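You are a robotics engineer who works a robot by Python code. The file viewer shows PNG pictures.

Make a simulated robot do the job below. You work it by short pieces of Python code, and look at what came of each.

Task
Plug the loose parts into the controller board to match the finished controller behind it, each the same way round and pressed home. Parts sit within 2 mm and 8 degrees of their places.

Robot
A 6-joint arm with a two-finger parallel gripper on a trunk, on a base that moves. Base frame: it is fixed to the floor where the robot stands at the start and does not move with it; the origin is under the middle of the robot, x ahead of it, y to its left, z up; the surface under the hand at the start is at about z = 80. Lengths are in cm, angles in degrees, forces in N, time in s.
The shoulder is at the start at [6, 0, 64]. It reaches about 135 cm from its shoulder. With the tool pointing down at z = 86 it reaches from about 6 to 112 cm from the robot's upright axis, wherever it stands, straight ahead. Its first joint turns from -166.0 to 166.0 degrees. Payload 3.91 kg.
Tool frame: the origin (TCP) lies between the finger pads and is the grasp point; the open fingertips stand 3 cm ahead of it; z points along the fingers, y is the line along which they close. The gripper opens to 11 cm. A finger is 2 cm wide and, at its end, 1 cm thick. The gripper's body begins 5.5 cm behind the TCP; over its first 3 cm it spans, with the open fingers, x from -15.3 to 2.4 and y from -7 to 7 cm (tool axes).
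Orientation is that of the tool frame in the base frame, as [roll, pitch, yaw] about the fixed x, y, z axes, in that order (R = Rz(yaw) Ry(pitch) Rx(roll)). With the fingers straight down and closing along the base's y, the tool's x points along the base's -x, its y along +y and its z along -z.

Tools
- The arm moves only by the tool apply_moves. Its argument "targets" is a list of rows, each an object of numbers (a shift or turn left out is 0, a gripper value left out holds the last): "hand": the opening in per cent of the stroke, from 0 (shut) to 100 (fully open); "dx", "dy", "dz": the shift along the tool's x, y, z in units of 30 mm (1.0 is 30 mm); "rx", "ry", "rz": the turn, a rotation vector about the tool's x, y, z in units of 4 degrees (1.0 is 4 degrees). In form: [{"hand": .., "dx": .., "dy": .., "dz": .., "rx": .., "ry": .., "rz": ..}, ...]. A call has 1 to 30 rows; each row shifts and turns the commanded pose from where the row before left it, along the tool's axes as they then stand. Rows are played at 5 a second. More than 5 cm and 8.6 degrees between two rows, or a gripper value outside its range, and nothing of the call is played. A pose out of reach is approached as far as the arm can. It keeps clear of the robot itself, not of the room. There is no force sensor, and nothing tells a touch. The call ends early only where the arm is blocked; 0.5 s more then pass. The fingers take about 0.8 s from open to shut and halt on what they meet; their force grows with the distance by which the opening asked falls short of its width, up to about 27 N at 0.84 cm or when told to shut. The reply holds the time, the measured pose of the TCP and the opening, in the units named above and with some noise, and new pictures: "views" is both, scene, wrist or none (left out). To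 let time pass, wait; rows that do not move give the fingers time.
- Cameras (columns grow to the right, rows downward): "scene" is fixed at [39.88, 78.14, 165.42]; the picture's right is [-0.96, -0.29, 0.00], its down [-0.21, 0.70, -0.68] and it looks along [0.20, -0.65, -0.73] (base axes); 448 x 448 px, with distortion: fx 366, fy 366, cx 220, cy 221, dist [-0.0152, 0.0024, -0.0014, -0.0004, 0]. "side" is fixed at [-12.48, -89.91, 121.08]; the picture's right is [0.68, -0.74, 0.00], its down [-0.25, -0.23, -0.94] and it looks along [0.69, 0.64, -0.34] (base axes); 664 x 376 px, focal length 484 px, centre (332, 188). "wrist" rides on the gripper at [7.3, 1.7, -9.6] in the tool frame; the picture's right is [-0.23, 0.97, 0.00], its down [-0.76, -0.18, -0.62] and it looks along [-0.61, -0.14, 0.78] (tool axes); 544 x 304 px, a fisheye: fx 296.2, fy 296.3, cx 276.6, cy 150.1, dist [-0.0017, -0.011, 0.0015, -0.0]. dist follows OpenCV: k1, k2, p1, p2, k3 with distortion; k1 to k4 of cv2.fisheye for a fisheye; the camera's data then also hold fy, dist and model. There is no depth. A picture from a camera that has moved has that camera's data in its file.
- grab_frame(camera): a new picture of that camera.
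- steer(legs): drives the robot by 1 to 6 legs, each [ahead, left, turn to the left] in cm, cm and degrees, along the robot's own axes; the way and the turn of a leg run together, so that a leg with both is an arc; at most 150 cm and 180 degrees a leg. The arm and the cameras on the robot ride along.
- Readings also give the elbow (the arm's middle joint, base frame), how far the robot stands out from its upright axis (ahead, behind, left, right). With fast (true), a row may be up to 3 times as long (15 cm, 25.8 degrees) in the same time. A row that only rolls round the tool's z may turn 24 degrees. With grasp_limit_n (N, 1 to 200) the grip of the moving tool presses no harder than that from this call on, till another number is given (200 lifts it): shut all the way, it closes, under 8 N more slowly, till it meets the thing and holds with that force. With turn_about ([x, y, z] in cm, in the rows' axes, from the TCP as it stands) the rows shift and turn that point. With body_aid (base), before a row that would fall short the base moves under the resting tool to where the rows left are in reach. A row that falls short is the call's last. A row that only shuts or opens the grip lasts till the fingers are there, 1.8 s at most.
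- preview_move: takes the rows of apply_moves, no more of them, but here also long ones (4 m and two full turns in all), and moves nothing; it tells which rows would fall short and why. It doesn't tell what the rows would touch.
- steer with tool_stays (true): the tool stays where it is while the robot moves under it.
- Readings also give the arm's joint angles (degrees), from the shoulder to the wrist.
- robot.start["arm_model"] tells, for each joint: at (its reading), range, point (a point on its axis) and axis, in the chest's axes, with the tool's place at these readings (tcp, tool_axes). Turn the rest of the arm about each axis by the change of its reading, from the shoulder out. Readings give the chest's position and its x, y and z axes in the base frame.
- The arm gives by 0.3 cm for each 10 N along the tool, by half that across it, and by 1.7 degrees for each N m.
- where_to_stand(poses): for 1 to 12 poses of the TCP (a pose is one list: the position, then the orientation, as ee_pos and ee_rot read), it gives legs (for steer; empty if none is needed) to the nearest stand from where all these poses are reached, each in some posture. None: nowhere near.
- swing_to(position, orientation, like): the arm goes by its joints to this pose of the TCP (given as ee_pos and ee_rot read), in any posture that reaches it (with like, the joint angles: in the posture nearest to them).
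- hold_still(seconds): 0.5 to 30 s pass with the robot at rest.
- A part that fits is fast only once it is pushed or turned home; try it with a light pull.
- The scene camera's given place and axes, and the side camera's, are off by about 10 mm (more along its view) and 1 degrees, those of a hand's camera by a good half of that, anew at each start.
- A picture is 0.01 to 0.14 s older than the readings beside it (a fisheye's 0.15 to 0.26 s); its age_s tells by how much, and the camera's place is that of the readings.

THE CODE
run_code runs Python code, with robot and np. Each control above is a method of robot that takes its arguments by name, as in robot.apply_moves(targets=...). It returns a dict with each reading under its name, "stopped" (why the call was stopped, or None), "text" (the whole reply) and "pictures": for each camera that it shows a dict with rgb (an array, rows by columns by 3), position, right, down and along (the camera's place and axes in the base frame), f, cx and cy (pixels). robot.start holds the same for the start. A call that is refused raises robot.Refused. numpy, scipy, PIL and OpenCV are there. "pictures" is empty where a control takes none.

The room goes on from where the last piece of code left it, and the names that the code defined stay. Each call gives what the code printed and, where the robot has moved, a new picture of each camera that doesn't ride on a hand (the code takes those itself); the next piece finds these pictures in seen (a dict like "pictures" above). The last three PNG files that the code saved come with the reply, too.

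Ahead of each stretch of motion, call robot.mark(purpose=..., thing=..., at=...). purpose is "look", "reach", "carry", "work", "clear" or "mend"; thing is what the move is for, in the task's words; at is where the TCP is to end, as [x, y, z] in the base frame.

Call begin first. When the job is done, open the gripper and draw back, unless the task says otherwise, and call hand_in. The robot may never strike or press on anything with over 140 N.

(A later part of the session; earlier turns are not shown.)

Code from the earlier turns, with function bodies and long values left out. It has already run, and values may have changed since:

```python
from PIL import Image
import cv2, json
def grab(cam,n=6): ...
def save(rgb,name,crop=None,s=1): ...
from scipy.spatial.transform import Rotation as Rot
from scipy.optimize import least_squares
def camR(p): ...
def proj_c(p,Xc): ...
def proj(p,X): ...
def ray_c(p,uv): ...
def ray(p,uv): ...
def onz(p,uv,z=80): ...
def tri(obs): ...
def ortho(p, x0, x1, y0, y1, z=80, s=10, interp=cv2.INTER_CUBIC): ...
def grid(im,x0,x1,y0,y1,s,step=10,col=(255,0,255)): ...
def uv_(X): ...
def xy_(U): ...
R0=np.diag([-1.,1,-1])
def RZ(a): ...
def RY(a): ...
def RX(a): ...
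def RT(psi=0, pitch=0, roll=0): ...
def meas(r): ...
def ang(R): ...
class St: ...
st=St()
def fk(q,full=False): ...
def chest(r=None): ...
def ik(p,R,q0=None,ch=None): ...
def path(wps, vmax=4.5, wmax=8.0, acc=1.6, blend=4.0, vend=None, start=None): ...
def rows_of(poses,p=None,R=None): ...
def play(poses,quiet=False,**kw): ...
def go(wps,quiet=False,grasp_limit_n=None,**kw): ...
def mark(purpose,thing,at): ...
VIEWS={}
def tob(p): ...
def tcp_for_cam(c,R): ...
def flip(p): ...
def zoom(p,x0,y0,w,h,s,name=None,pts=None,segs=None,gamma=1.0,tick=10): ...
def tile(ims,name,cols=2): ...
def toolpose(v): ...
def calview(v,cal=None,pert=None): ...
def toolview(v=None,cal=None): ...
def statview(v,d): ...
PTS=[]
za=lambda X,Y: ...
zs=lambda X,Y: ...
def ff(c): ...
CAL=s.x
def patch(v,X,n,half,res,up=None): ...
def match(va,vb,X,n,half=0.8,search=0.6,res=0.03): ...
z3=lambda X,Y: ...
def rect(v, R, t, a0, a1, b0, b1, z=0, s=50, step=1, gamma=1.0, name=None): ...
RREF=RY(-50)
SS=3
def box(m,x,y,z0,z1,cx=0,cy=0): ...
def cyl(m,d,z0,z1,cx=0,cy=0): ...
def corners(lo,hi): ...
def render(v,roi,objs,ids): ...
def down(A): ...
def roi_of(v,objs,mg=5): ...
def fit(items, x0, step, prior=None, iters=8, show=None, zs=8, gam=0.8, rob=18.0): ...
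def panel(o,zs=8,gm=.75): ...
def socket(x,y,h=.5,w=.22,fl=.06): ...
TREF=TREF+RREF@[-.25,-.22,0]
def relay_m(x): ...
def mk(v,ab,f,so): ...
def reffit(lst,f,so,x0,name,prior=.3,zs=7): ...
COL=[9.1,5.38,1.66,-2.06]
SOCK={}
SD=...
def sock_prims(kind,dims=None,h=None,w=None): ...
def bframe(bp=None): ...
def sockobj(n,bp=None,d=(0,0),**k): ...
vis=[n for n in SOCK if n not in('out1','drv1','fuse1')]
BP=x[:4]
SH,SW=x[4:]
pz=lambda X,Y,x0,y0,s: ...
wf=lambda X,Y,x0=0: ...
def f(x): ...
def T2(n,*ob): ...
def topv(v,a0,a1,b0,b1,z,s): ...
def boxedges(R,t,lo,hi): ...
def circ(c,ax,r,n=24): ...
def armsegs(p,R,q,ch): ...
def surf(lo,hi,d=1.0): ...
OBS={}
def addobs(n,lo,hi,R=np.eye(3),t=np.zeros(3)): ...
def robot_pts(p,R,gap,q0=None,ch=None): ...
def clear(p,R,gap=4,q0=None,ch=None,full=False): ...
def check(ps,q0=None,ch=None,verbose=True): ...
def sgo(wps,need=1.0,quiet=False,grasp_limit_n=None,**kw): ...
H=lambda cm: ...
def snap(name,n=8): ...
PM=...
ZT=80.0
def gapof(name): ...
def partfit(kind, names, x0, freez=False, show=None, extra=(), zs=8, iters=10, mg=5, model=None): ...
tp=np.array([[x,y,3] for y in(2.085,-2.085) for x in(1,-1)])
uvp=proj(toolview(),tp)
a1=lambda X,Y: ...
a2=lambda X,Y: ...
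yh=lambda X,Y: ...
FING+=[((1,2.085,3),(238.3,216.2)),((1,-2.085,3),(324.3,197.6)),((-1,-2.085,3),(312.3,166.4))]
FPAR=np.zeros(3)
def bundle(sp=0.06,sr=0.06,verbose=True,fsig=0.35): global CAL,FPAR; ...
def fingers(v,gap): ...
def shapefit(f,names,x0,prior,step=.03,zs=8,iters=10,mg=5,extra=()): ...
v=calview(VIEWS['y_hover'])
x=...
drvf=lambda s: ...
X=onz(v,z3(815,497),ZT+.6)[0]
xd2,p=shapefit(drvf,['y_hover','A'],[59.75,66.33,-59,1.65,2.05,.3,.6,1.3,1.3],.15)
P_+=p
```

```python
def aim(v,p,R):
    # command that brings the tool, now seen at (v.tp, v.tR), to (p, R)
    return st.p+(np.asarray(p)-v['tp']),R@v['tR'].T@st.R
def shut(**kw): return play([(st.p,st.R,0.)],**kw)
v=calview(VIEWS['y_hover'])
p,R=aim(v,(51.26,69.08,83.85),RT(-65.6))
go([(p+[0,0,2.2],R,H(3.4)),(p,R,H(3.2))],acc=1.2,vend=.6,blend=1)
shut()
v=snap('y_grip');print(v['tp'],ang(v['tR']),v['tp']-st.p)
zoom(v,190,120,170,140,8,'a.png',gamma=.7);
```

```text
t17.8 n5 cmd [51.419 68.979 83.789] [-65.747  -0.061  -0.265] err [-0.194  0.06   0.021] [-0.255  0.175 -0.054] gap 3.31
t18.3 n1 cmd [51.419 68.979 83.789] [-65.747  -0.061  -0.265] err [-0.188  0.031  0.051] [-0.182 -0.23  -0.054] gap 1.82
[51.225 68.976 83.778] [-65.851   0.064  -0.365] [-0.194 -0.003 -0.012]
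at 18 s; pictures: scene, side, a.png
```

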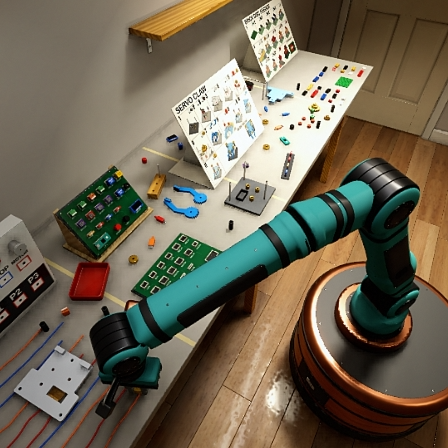

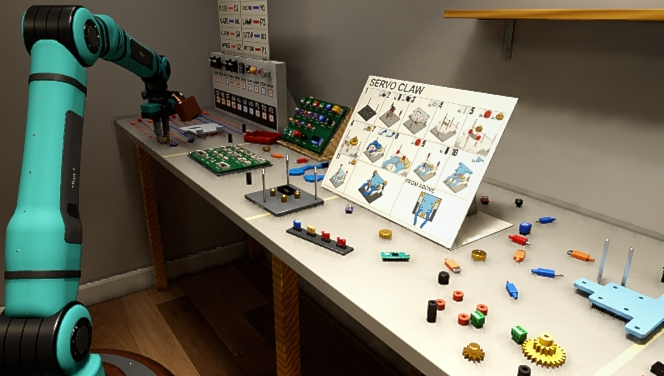

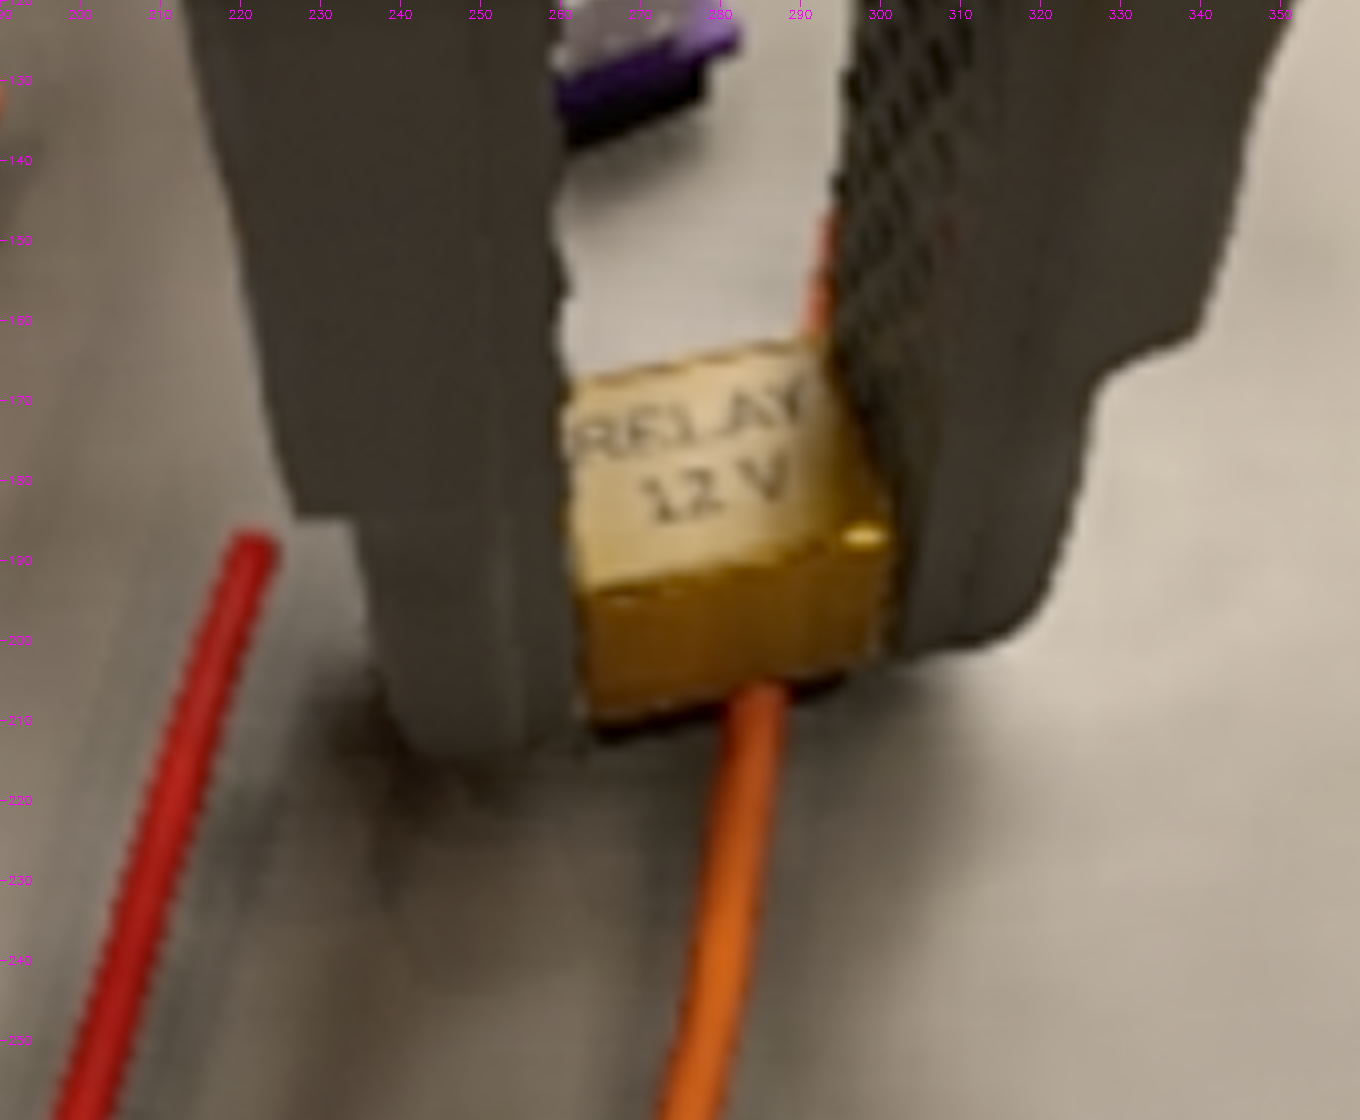

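```python
HPS=2.2
def hp(A,h,w):
    A=A.reshape(h,w,-1).astype(np.float32);return (A-0.9*cv2.GaussianBlur(A,(0,0),HPS,borderType=cv2.BORDER_REFLECT).reshape(A.shape)).reshape(h*w,-1).astype(np.float64)
def fit(items,x0,step,prior=None,iters=8,show=None,zs=8,gam=0.7,rob=10.):
    x=np.array(x0,float);step=np.broadcast_to(np.array(step,float),x.shape);xp=x.copy()
    prior=np.full(len(x),1e3) if prior is None else np.broadcast_to(np.array(prior,float),x.shape)
    conv=False;sd=None
    for it in range(iters+1):
        last=(it==iters) or conv
        Hs=np.diag(1/prior**2);g=(xp-x)/prior**2;cost=0;npx=0;out=[]
        for n,(fn,roi) in enumerate(items):
            ids={};v,objs=fn(x);I=render(v,roi,objs,ids)
            Y0=255*(np.clip(v['rgb'][roi[1]:roi[3],roi[0]:roi[2]],0,255)/255)**gam;h,w=Y0.shape[:2];Y=hp(Y0,h,w)
            us=np.unique(I);C0=np.stack([down(I==u)[...,0].ravel() for u in us],1)
            gy,gx=np.mgrid[-1:1:h*1j,-1:1:w*1j];gx=gx.ravel();gy=gy.ravel()
            big=[k for k in range(len(us)) if C0[:,k].sum()>150]
            ex=[C0[:,k]*q for k in big for q in(gx,gy)]
            Cx=hp(np.c_[C0,np.array(ex).T] if ex else C0,h,w)
            wm=np.ones(h*w)
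            mk=[k for k,u in enumerate(us) if any(val==u and key[1].startswith('mask') for key,val in ids.items())]
            if mk: wm=1.-cv2.dilate((C0[:,mk].sum(1)>.1).reshape(h,w).astype(np.uint8),np.ones((3,3))).ravel()
            if wm.sum()<20: continue
            wt=wm.copy();mc=Y0.reshape(-1,3).mean(0)
            for _ in range(3):
                G=Cx.T@(Cx*wt[:,None])+1e-2*np.eye(Cx.shape[1]);pm=np.zeros((Cx.shape[1],3));pm[:len(us)]=mc
                col=np.linalg.solve(G,Cx.T@(Y*wt[:,None])+1e-2*pm);r=Y-Cx@col
                e=np.sqrt((r**2).mean(1));wt=wm/(1+(e/(rob*(2.5 if it<2 else 1)))**2)
            cost+=(wt*e**2).sum();npx+=wt.sum();out.append((v,roi,objs,Y0,r.reshape(h,w,3),I))
            if last: continue
            lut=np.tile(mc,(400,1)).astype(np.float32);lut[us]=np.clip(col[:len(us)],-60,330);lx=np.zeros((400,3),np.float32);ly=lx.copy()
            for j,k in enumerate(big): lx[us[k]]=col[len(us)+2*j];ly[us[k]]=col[len(us)+2*j+1]
            GY,GX=np.mgrid[-1:1:h*SS*1j,-1:1:w*SS*1j].astype(np.float32)
            def img(xx):
                vv,oo=fn(xx);J=render(vv,roi,oo,ids);return hp(down(lut[J]+lx[J]*GX[...,None]+ly[J]*GY[...,None]),h,w)
            Js=[]
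            for j in range(len(x)):
                d=np.zeros(len(x));d[j]=step[j];Jj=(img(x+d)-img(x-d))/(2*step[j])
                Js.append(Jj-Cx@np.linalg.solve(G,Cx.T@(Jj*wt[:,None])))
            Js=np.array(Js);sig2=25.**2
            Hs=Hs+np.einsum('ipc,jpc,p->ij',Js,Js,wt)/sig2;g=g+np.einsum('ipc,pc,p->i',Js,r,wt)/sig2
        if last: break
        dx=np.linalg.solve(Hs,g);fit.cov=np.linalg.inv(Hs);sd=np.sqrt(np.diag(fit.cov));x=x+np.clip(dx*1.2,-4*step,4*step)
        conv=it>=3 and np.all(np.abs(dx)<.08*step)
    fit.out=out;fit.rms=np.sqrt(cost/max(npx,1));fit.sd=sd
    if show: tile(sum([panel(o,zs) for o in out],[]),show,cols=2 if len(out)<3 else 4)
    return x
def visible(nm,X,mg=7):
    v=calview(VIEWS[nm]);u=proj(v,X)[0]
    if (X-v['position'])@v['along']<=0 or not(mg<u[0]<543-mg and mg<u[1]<303-mg): return False
    roi=(int(u[0])-mg+1,int(u[1])-mg+1,int(u[0])+mg,int(u[1])+mg);hd=fingers(v,gapof(nm))
    return not render(v,roi,[(hd[0],hd[1],hd[2]+[box('maskb*',4.6,12,-10,-7.3)],'h')],{}).any()
def autolink(a,b,Xs,n=(0,0,1),half=.55,thr=.85):
    va_,vb_=calview(VIEWS[a]),calview(VIEWS[b]);k=0
    for X in Xs:
        if visible(a,X) and visible(b,X):
            ub,c=match(va_,vb_,X,n,half=half,search=.3)
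            if c>thr: PTS.append({a:tuple(proj(va_,X)[0]),b:tuple(ub)});k+=1
    print('linked',k)
v=calview(VIEWS['y_hover'])
Xs=[tri([(calview(VIEWS[k]),u) for k,u in P.items()])[0] for P in PTS[-10:]]+list(onz(v,[(232.7,220.5),(295.5,190.7)],80.2))+list(onz(v,[z3(68,635),z3(172,694)],81.5))
autolink('y_hover','y_grip',Xs)
s=bundle()
v=calview(VIEWS['y_grip']);print(v['tp'],ang(v['tR']),v['tp']-st.p)
x,P_=shapefit(lambda s:[box('body',s[0],s[1],s[2],s[3]),box('plug',s[4],s[4]+.38,0,s[2])],['y_hover','y_grip'],[51.27,69.05,-65.6,1.52,1.9,.4,1.95,1.25],[.05,.05,.2,.3,.1])
tile(P_,'a.png',cols=4)
```

```text
linked 5
cal [ 0.182  0.57  -0.111  0.271 -0.13   0.294 -0.007 -0.001  0.094] rms 0.44646583563470793
sd [0.054 0.042 0.09  0.228 0.125 0.069 0.011 0.059 0.019]
A [-0.016 -0.011 -0.093 -0.008  0.024 -0.027]
C1 [-0.1   -0.01  -0.036 -0.012  0.016 -0.006]
C2 [ 0.079  0.003  0.018  0.008 -0.014 -0.003]
start [ 0.032  0.002  0.038  0.027 -0.022 -0.016]
y_grip [ 0.029  0.025  0.004  0.002 -0.002 -0.   ]
y_hover [-0.037 -0.009  0.047  0.002 -0.018  0.003]
fing [-0.169 -0.202  0.191  0.487  0.121 -0.37  -0.461 -0.824  0.064  0.225  0.211  0.126 -0.157  0.211]
[51.254 69.001 83.781] [-65.852   0.063  -0.368] [-0.166  0.022 -0.008]
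[ 51.203  69.153 -65.616   1.491   1.817   0.681   2.207   1.194] sd [0.005 0.011 0.265 0.009 0.008 0.031 0.02  0.021] rms 6.2
at 18 s; pictures: a.png
```

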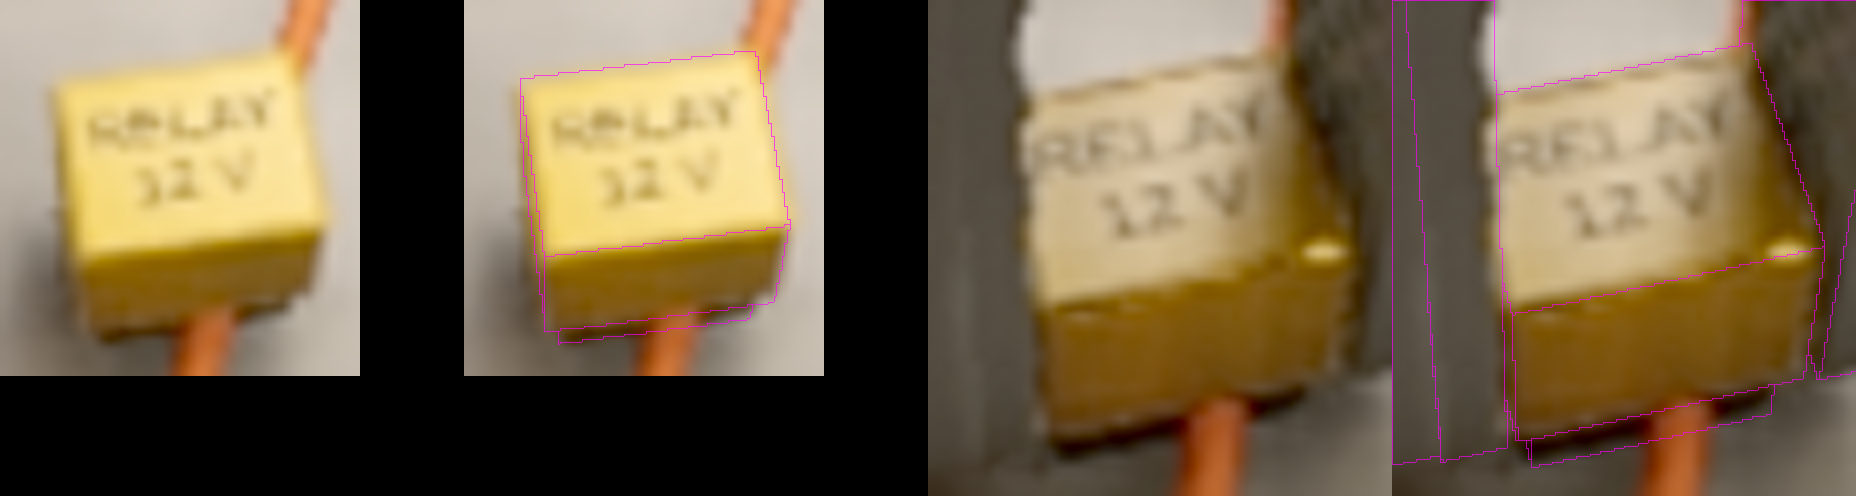

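```python
drvf=lambda s:[box('pcb',s[0],s[1],s[2],s[3]),box('sink',1.12,1.12,s[3],s[4],0,.317),cyl('pot',.4,s[3],s[3]+.12,0,-.68),box('plug',s[5],s[6],0,s[2])]
xd1,P_=shapefit(drvf,['y_hover','A','y_grip'],[53.12,64.03,37,1.62,2.05,.35,.6,1.3,1.3,1.7],.15)
xd2,p=shapefit(drvf,['y_hover','A','y_grip'],[59.68,66.33,-60,1.62,2.05,.35,.6,1.3,1.3,1.7],.15);P_+=p
tile(P_,'a.png',cols=6)
c1,c2,va=[calview(VIEWS[k]) for k in('C1','C2','A')]
L=np.array([tri([(calview(VIEWS[k]),u) for k,u in P.items()])[0] for P in PTS[11:17]]);print(L,(L-TREF)@RREF)
dz=((L-TREF)@RREF)[:,2].mean();TREF=TREF+RREF@[0,0,dz]
xr,p0=reffit([(c1,(5.8,-6.0)),(c2,(5.8,-6.0)),(c2,(5.8,-9.62)),(c2,(1.585,-6.0))],relay_m,socket(1.78,2.15,.58,.19),[0,0,1.52,1.9,2.3,.7],'relay')
xd,p2=reffit([(c1,(2.12,COL[0])),(c1,(2.12,COL[1])),(c1,(2.12,COL[3])),(c2,(2.12,COL[0])),(c2,(2.12,COL[3]))],lambda x:[box('pcb',x[2],x[3],x[4]-.3,x[4]),box('sink',x[5],x[5],x[4],x[6],0,x[7]),cyl('pot',.4,x[4],x[4]+.12,0,x[8]),box('plug',1.35,1.75,.1,x[4]-.3)],socket(1.89,2.27,.58,.19),[0,0,1.62,2.05,.95,1.12,1.63,.317,-.68],'driver')
tile(p0+p2,'b.png',cols=6)
```

```text
[53.076 63.929 36.274  1.769  2.003  0.348  0.608  1.325  1.308  2.091] sd [0.005 0.009 0.381 0.017 0.018 0.022 0.015 0.015 0.022 0.019] rms 6.0
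[ 59.668  66.321 -60.276   1.724   2.106   0.445   0.674   1.319   1.697   1.698] sd [0.007 0.007 0.354 0.017 0.015 0.018 0.011 0.019 0.018 0.017] rms 5.3
[[91.09  43.794 91.887]
 [91.029 32.635 91.917]
 [88.553 43.782 88.882]
 [88.582 40.069 88.855]
 [88.522 32.657 88.87 ]
 [88.342 25.126 88.683]] [[ 4.459  9.114  0.238]
 [ 4.442 -2.045  0.304]
 [ 0.525  9.102  0.25 ]
 [ 0.524  5.389  0.21 ]
 [ 0.497 -2.023  0.266]
 [ 0.238 -9.554  0.284]]
relay [-0.002  0.01   1.525  1.896  2.214  0.677] [0.004 0.004 0.006 0.006 0.013 0.039] 6.4
driver [-0.037  0.01   1.634  2.107  0.937  1.167  1.692  0.327 -0.671] [0.003 0.004 0.014 0.011 0.011 0.005 0.014 0.006 0.009] 6.7
at 18 s; pictures: none, as the robot has not moved
```

```python
def tile(ims,name,cols=2):
    h=max(i.shape[0] for i in ims);w=max(i.shape[1] for i in ims);n=len(ims);rows=(n+cols-1)//cols
    T=np.zeros((rows*h,min(cols,n)*w,3),np.uint8)
    for k,i in enumerate(ims): T[k//cols*h:k//cols*h+i.shape[0],k%cols*w:k%cols*w+i.shape[1]]=np.clip(i,0,255)
    im=Image.fromarray(T)
    if max(im.size)>1900: f=1900/max(im.size);im=im.resize((int(im.width*f),int(im.height*f)),Image.LANCZOS)
    im.save(name)
def tape(v,u0,u1,v0,z=80):
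    im=rect(v,np.eye(3),np.zeros(3),u0,u1,v0-2,v0+2,z=z,s=50,step=0).astype(float)
    y=(im[...,0]+im[...,1]-2*im[...,2]).mean(0);g=np.gradient(cv2.GaussianBlur(y[None],(0,0),2)[0])
    def pk(g):
        i=g.argmax();w=np.clip(g[i-8:i+9]-.3*g[i],0,None);return v0+2-(np.arange(i-8,i+9)@w/w.sum())/50
    return pk(g),pk(-g)
v=calview(VIEWS['y_hover']);print(onz(v,[z3(850,262),z3(950,282),z3(130,168)]),onz(va,[z3(322,600),z3(315,880)]),v['position'],va['position'])
for u0 in(52,54,56): print(u0,tape(v,u0,u0+1.5,54.2),tape(va,u0,u0+1.5,54.2))
print(tape(va,59,61,54.2))
tile(P_,'a.png',cols=6);tile(p0+p2,'b.png',cols=6)
```

```text
[[54.704 54.14  80.   ]
 [51.35  54.133 80.   ]
 [94.235 53.753 80.   ]] [[62.949 53.61  80.   ]
 [52.075 53.626 80.   ]] [49.557 76.72  98.254] [ 44.465  39.173 106.621]
52 (np.float64(54.739495075139025), np.float64(53.51780282921441)) (np.float64(54.247451472314715), np.float64(53.024910708375664))
54 (np.float64(54.72529612271912), np.float64(53.59124363662035)) (np.float64(54.2317970182544), np.float64(53.03103898351359))
56 (np.float64(52.85002086462007), np.float64(54.92238925173298)) (np.float64(54.211185751700185), np.float64(53.02748218026987))
(np.float64(54.20397524470105), np.float64(53.01181133917832))
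at 18 s; pictures: a.png, b.png
```

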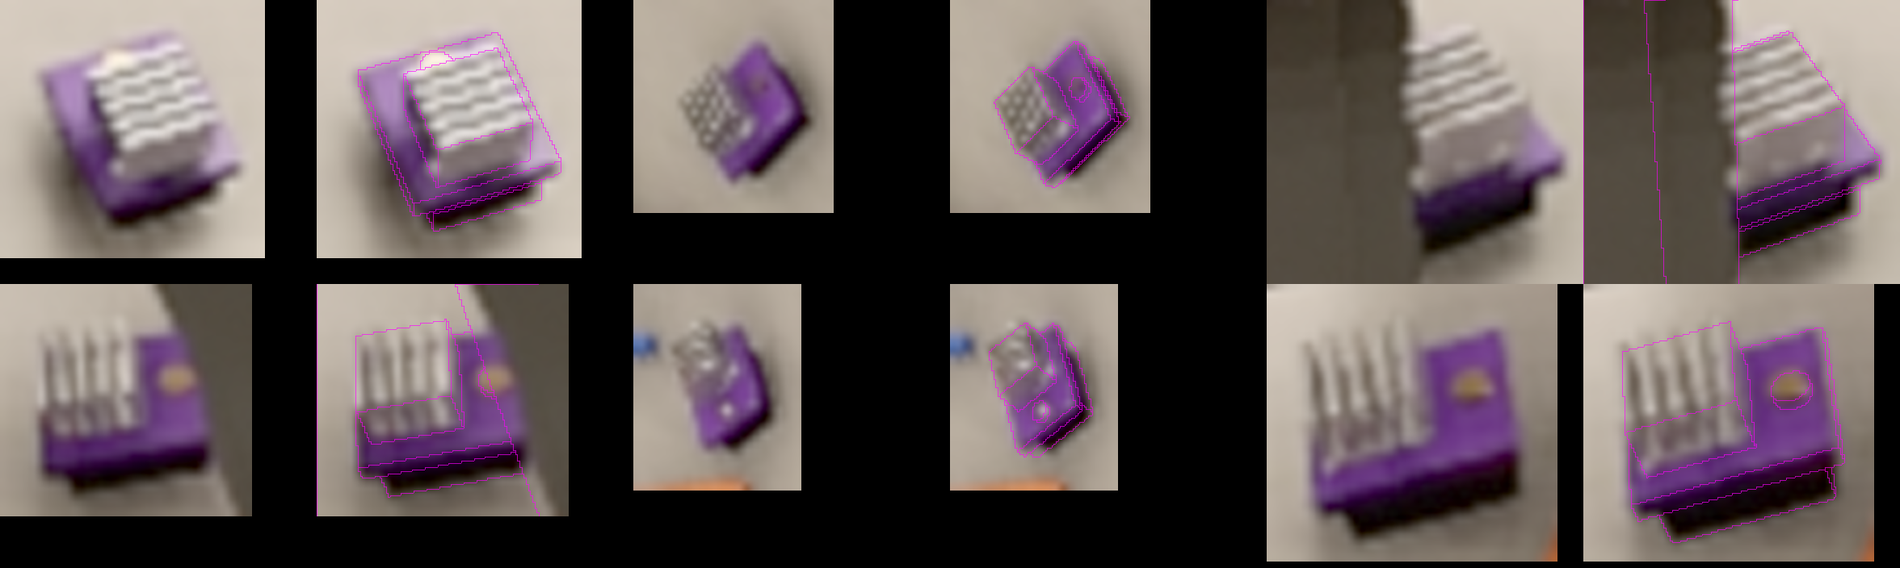

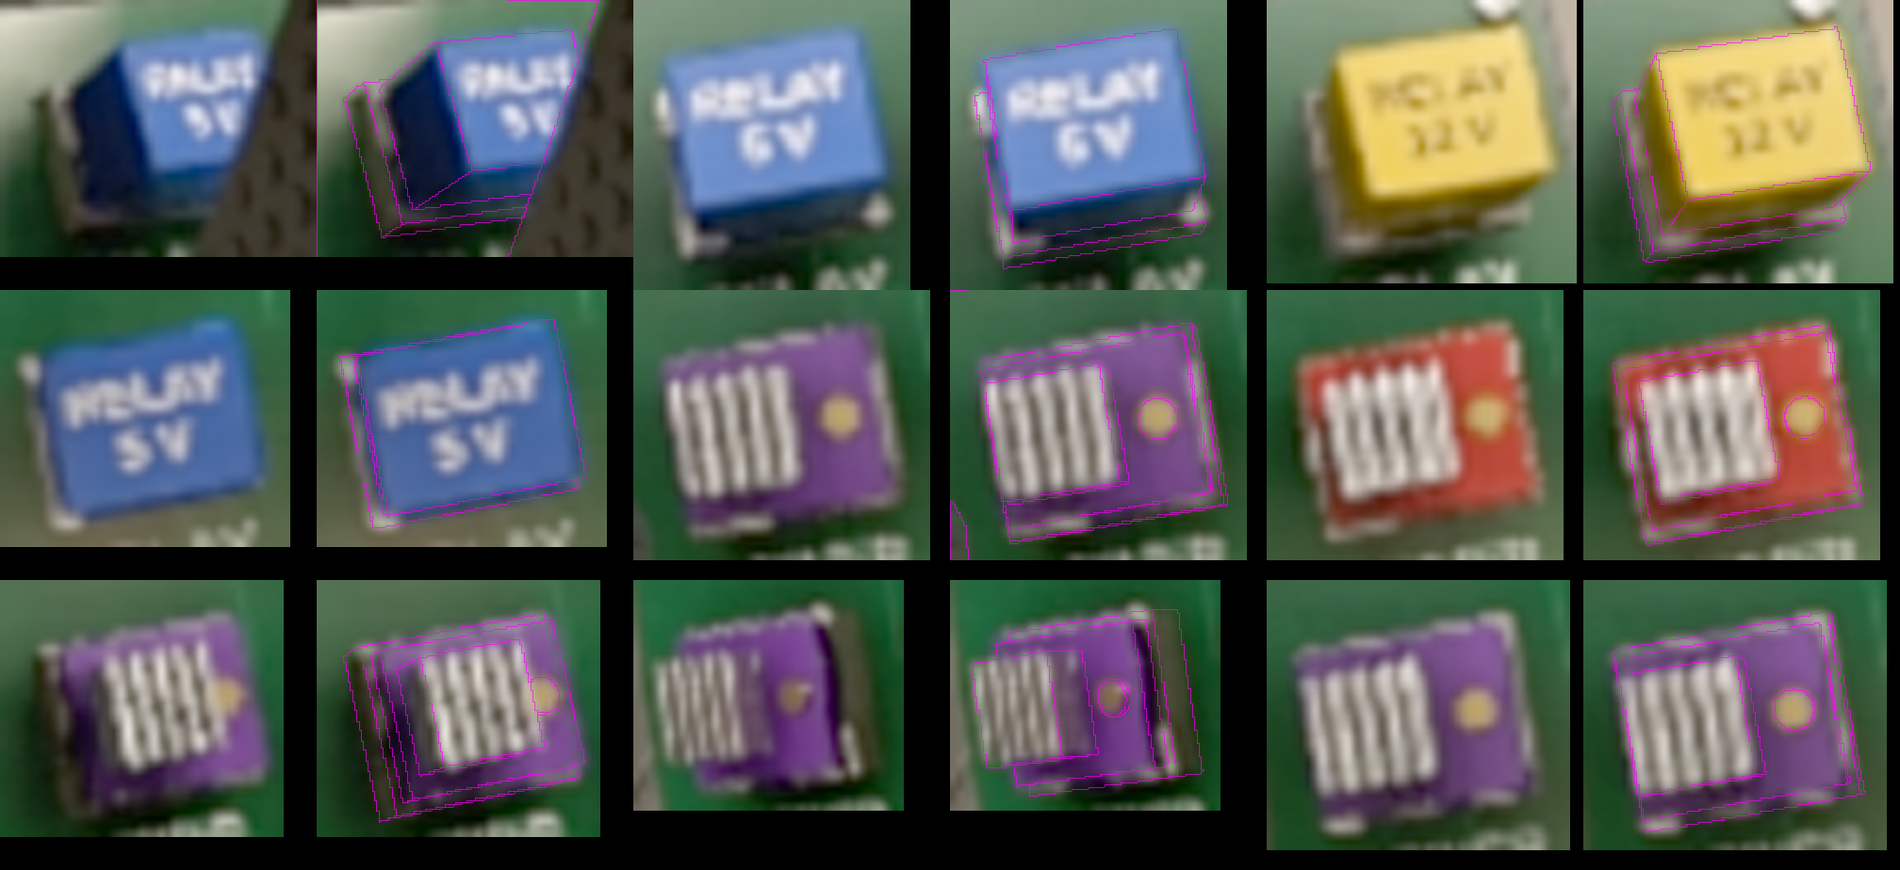

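```python
ZT=79.70
for k in OBS: pass
xd1,P_=shapefit(drvf,['y_hover','A','y_grip'],[53.1,63.98,36.5,1.65,2.08,.68,.92,1.63,1.35,1.72],[.03,.03,.1,.1,.1,.1,.1])
xd2,p=shapefit(drvf,['y_hover','A','y_grip'],[59.67,66.32,-60.3,1.65,2.08,.68,.92,1.63,1.35,1.72],[.03,.03,.1,.1,.1,.1,.1]);P_+=p
PM['rel']=[box('body',1.525,1.9,.67,2.2),box('plug',1.25,1.62,0,.67)]
def handfit(kind,nm,x0,free=(0,1,2),prior=None,model=None,extra=(),iters=10,mg=5):
    # part in the hand: x = shift along tool -x, along tool y, yaw, depth of foot along tool z, pitch
    v=calview(VIEWS[nm]);hd=fingers(v,gapof(nm));pr=model or PM[kind];x0=np.array(x0,float);free=list(free)
    def fn(y):
        x=x0.copy();x[free]=y;R,t=inhand(x);return v,[(v['tR']@R,v['tp']+v['tR']@t,pr,'p'),hd]+list(extra)
    pri=np.array([.5,.1,3,.2,5] if prior is None else prior)
    y=fit([(fn,roi_of(v,fn(x0[free])[1][:1],mg))],x0[free],np.array([.03,.03,1.2,.03,1.5])[free],prior=pri[free],iters=iters)
    x=x0.copy();x[free]=y;print('in hand',x,'sd',fit.sd,'rms %.1f'%fit.rms);return x
def inhand(x):
    return R0@RY(x[4])@RZ(x[2]),np.array([-x[0],x[1],x[3]])
v=calview(VIEWS['y_grip'])
hx=handfit('rel','y_grip',[0,0,0,v['tp'][2]-ZT,0]);P_+=panel(fit.out[0])
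x,p=shapefit(lambda s:[box('body',1.525,1.9,s[0],2.2),box('plug',s[1],s[2],0,s[0])],['y_grip'],[*(v['tp']+v['tR']@inhand(hx)[1])[:2],-65.8,.67,1.25,1.62],.1);P_+=p
tile(P_,'a.png',cols=6)
its=[((lambda x,n=n:(va,[sockobj(n,x[:4],h=x[4],w=x[5])])),roi_of(va,[sockobj(n)],4)) for n in vis if n.startswith(('out','drv','rel','disp'))]
x=fit(its,np.r_[BP+[-.15,0,.15,0],SH,SW],[.03,.03,.03,.2,.03,.02],prior=[1,1,1,2,.1,.05],iters=10);print(x,fit.sd,fit.rms)
```

```text
[53.083 63.904 38.403  1.715  2.059  0.612  0.875  1.599  1.337  1.739] sd [0.005 0.007 0.346 0.013 0.015 0.019 0.013 0.014 0.023 0.018] rms 5.8
[ 59.722  66.293 -60.007   1.7     2.089   0.695   0.918   1.575   1.274   1.73 ] sd [0.007 0.007 0.39  0.015 0.014 0.018 0.01  0.018 0.019 0.019] rms 5.3
in hand [ 0.063  0.005 -1.891  4.081  0.   ] sd [0.005 0.011 0.494] rms 6.1
[ 51.302  68.939 -67.13    0.544   1.319   1.639] sd [0.01  0.007 0.463 0.028 0.025 0.047] rms 6.0
[60.795 37.851 81.057 -0.124  0.492  0.196] [0.004 0.002 0.009 0.015 0.007 0.002] 8.09191760992965
at 18 s; pictures: a.png
```

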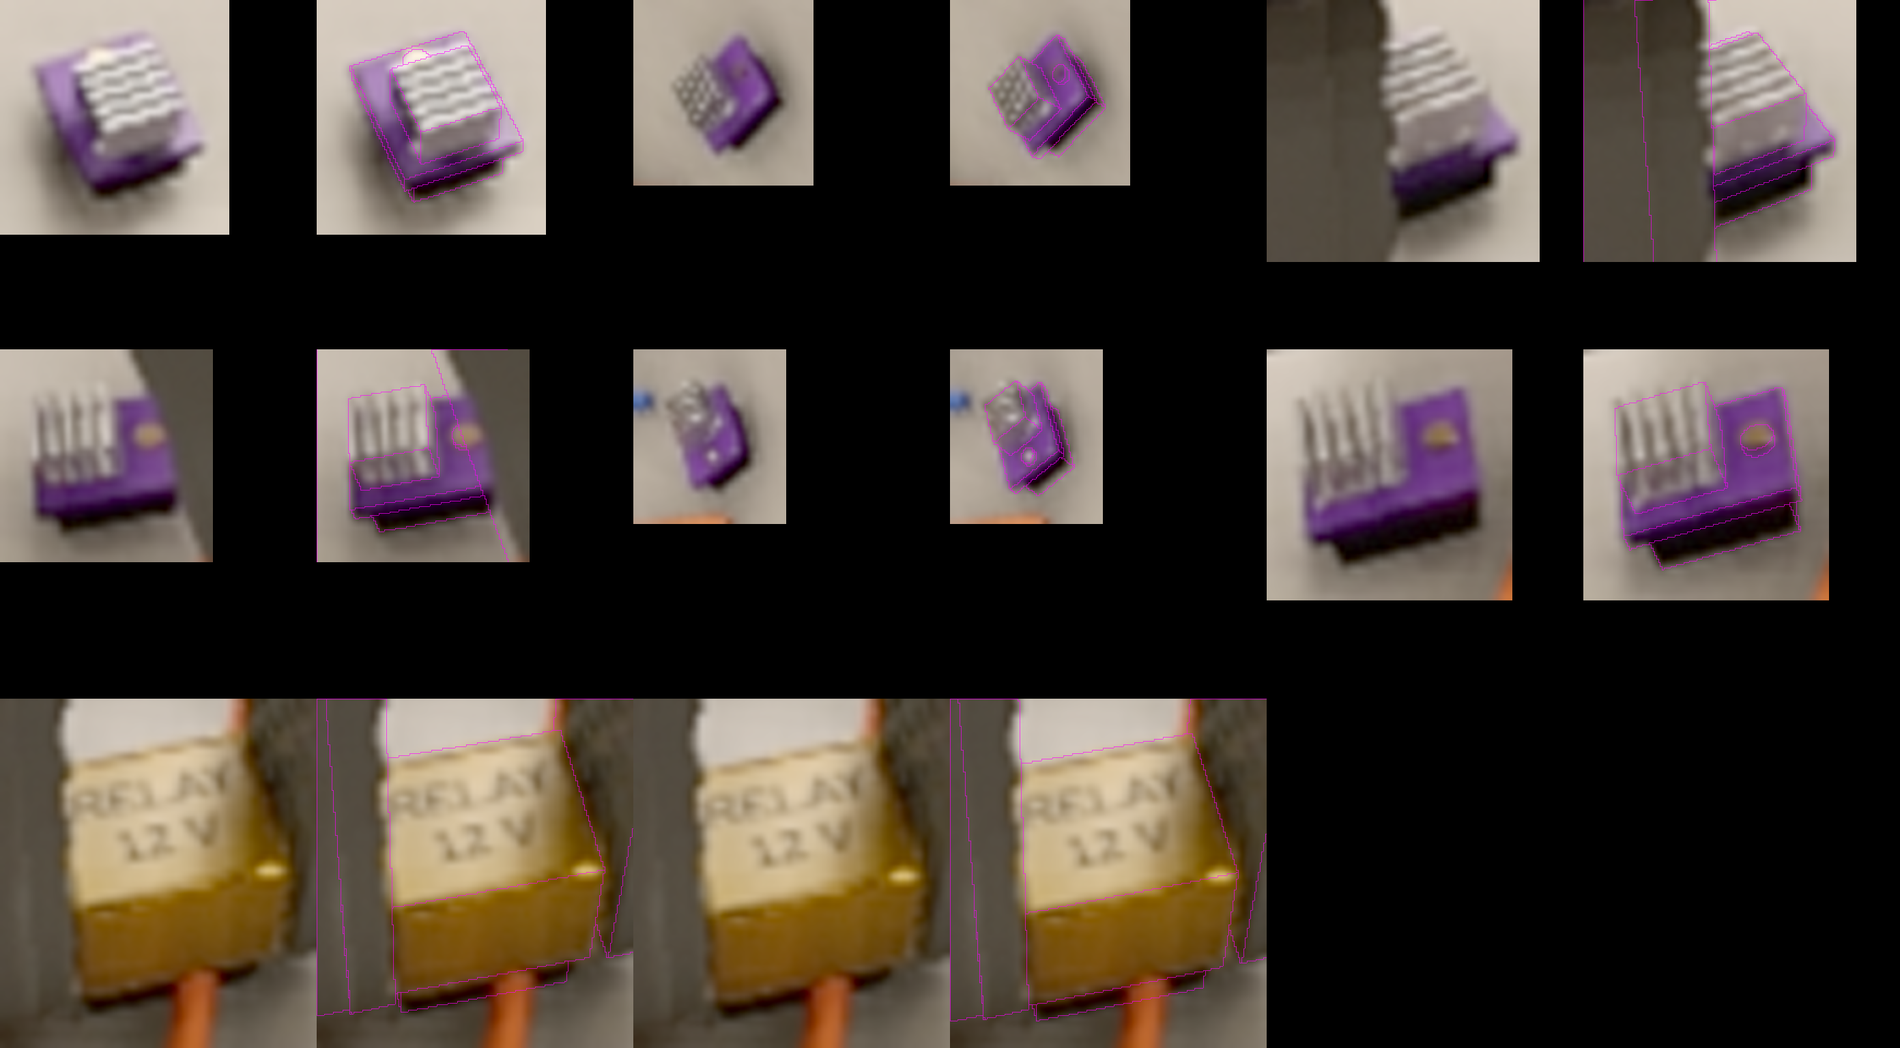

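```python
BP=x[:4].copy();SH,SW=x[4:]
PM['rel']=[box('body',1.525,1.9,.58,2.2),box('plug',1.27,1.63,0,.58)]
PM['drv']=[box('pcb',1.68,2.07,.63,.9),box('sink',1.12,1.12,.9,1.6,0,.317),cyl('pot',.4,.9,1.0,0,-.68),box('plug',1.33,1.73,0,.63)]
def tool_for(n,hx,h,bp=None,k=0):
    # tool pose that holds the part's foot h above the board at socket n; k = part's yaw on the board
    Rb_,tb=bframe(bp);Rp=Rb_@RZ(k);tp=tb+Rb_@[*SOCK[n][:2],h];Rh,th=inhand(hx)
    R=Rp@Rh.T;return tp-R@th,R
OFF=np.array([-.15,.04,.03])   # reached minus commanded
hx=np.array([.075,0,0,4.08,0])
p,R=tool_for('rel2',hx,2.0);p=p-OFF
mark('carry','yellow relay',p-[0,0,2])
sgo([(st.p+[0,0,6],None),(p+[0,0,3],R),(p,R)],blend=4,vend=.8)
v=snap('y_over');print(v['tp'],ang(v['tR']),v['tp']-st.p,st.last['finger_gap'])
save(v['rgb'],'a.png',None,3)
```

```text
rows 16 nearest [(5.3, 'brown', 'model', 15), (7.5, 'brown', 'modelstand', 15), (8.4, 'finger', 'plate', 0)] joint margin 38 ik 0.00
t22.2 n16 cmd [66.649 28.179 87.107] [-0.124 -0.     0.   ] err [-0.174  0.141  0.153] [-0.099  0.3   -0.276] gap 1.82
[66.586 28.129 87.299] [-0.369 -0.299  0.221] [-0.063 -0.05   0.191] 1.82
at 22 s; pictures: scene, side, a.png
```

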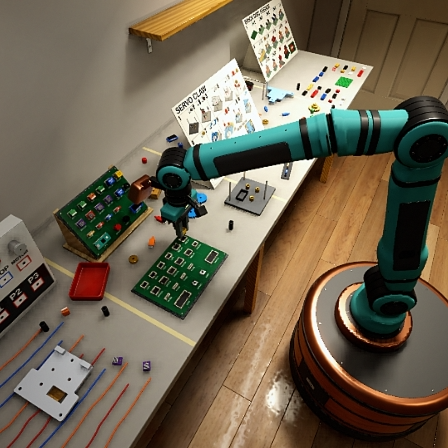

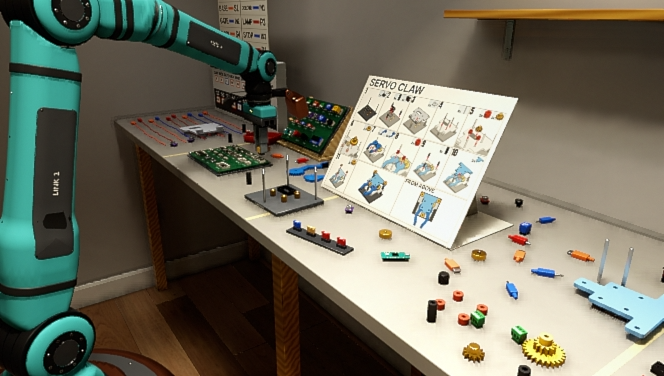

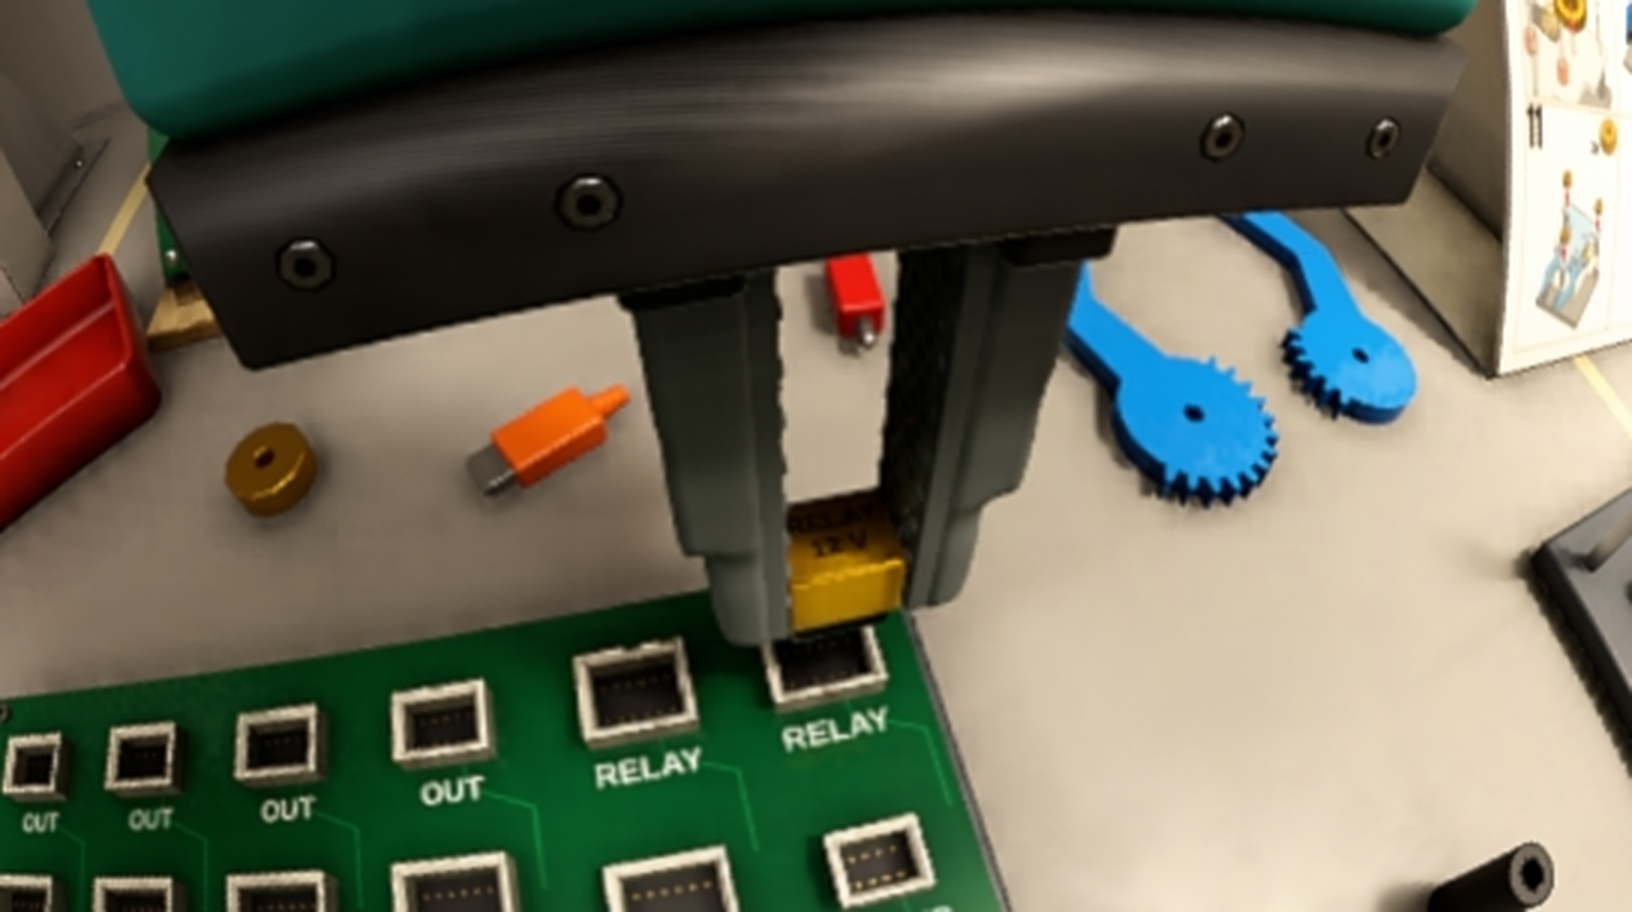

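```python
zoom(v,120,150,200,154,9,'a.png',gamma=.8)
PLACED={}
def heldobj(v,kind,hx):
    R,t=inhand(hx);return (v['tR']@R,v['tp']+v['tR']@t,PM[kind],'held')
def maskobj(o): return (o[0],o[1],[(k,'mask*',lo-.04,hi+.04) for k,m,lo,hi in o[2]],'m')
def placedobj(n,bp=None):
    R,t=bframe(bp);kind,k=PLACED[n];return (R@RZ(k),t+R@[*SOCK[n][:2],ZS[kind]],PM[kind],'p'+n)
ZS=dict(rel=0.02,drv=0.02,term=0.02,fuse=0.02,cpu=0.02,disp=0.02,buz=0.02,knob=.48)
def pv(v,x):
    # view with the tool moved by x (shift, turn in degrees)
    q=dict(v);Q=Rot.from_rotvec(np.radians(x[3:6])).as_matrix();q['tp']=v['tp']+x[:3];q['tR']=Q@v['tR']
    q['position']=q['tp']+Q@(v['position']-v['tp']);q['right'],q['down'],q['along']=(Q@camR(v)).T;return q
def boardfit(nm,held=None,names=None,show=None,iters=8,sp=.15,sr=.12,store=True,nmax=9,near=None):
    v=calview(VIEWS[nm]);gap=gapof(nm);its=[];used=[]
    cand=[]
    for n in (names or SOCK):
        if SOCK[n][2]=='knob' and names is None and n not in PLACED: continue
        o=sockobj(n);u=proj(v,o[1]+[0,0,SH])[0]
        if (o[1]-v['position'])@v['along']<0 or not(8<u[0]<535 and 60<u[1]<298): continue
        if not visible(nm,o[1]+[0,0,SH],3) and n!=near: continue
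        cand.append((np.linalg.norm(o[1]-v['tp'])+(6 if n in PLACED else 0),n))
    for d,n in sorted(cand)[:nmax]:
        nb=[m for m in PLACED if m!=n and np.hypot(*(np.array(SOCK[m][:2])-SOCK[n][:2]))<6]
        own=[sockobj(n)]+([placedobj(n)] if n in PLACED else []);oth=[maskobj(placedobj(m)) for m in nb]
        def fn(x,own=own,oth=oth):
            q=pv(v,x);return q,own+oth+[maskobj(fingers(q,gap))]+([maskobj(heldobj(q,*held))] if held else [])
        its.append((fn,roi_of(v,own,4)));used.append(n)
    x=fit(its,np.zeros(6),[.03,.03,.03,.12,.12,.2],prior=np.array([sp,sp,sp,sr,sr,sr*1.5])/4,iters=iters)
    q=pv(v,x);print('board',used,x,'rms %.1f'%fit.rms)
    if show: tile([panel(o,5)[1] for o in fit.out],show,cols=5)
    return q
q=boardfit('y_over',('rel',hx),show='b.png',near='rel2',nmax=10)
print(q['tp'],ang(q['tR']),q['tp']-st.p)
h2=handfit('rel','y_over',hx,extra=[sockobj('rel2')]);tile(panel(fit.out[0],12),'c.png')
for n in['rel1','out4','buz','out3','rel2']:
    k=SOCK[n][2];hd=[maskobj(fingers(q,1.82)),maskobj(heldobj(q,'rel',hx))]
    x=fit([((lambda x:(q,[sockobj(n,d=x[:2],dims=x[2:4],w=x[4])]+hd)),roi_of(q,[sockobj(n)],4))],np.r_[0,0,SD[k],SW],.02,prior=.3,iters=8);print(n,x)
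```

```text
board ['rel2', 'rel1', 'buz', 'out4', 'out3', 'out2', 'out1'] [ 0.132 -0.111 -0.124 -0.012 -0.044  0.018] rms 6.7
[66.718 28.017 87.175] [-0.352 -0.254  0.232] [ 0.069 -0.161  0.067]
in hand [ 0.067 -0.056  0.212  4.08   0.   ] sd [0.003 0.012 0.334] rms 6.7
rel1 [0.003 0.016 1.808 2.19  0.23 ]
out4 [-0.017  0.001  1.492  2.     0.208]
buz [-0.009 -0.002  1.368  1.666  0.189]
out3 [-0.007  0.014  1.484  1.978  0.2  ]
rel2 [ 0.024 -0.02   1.821  2.194  0.199]
at 22 s; pictures: a.png, b.png, c.png
```

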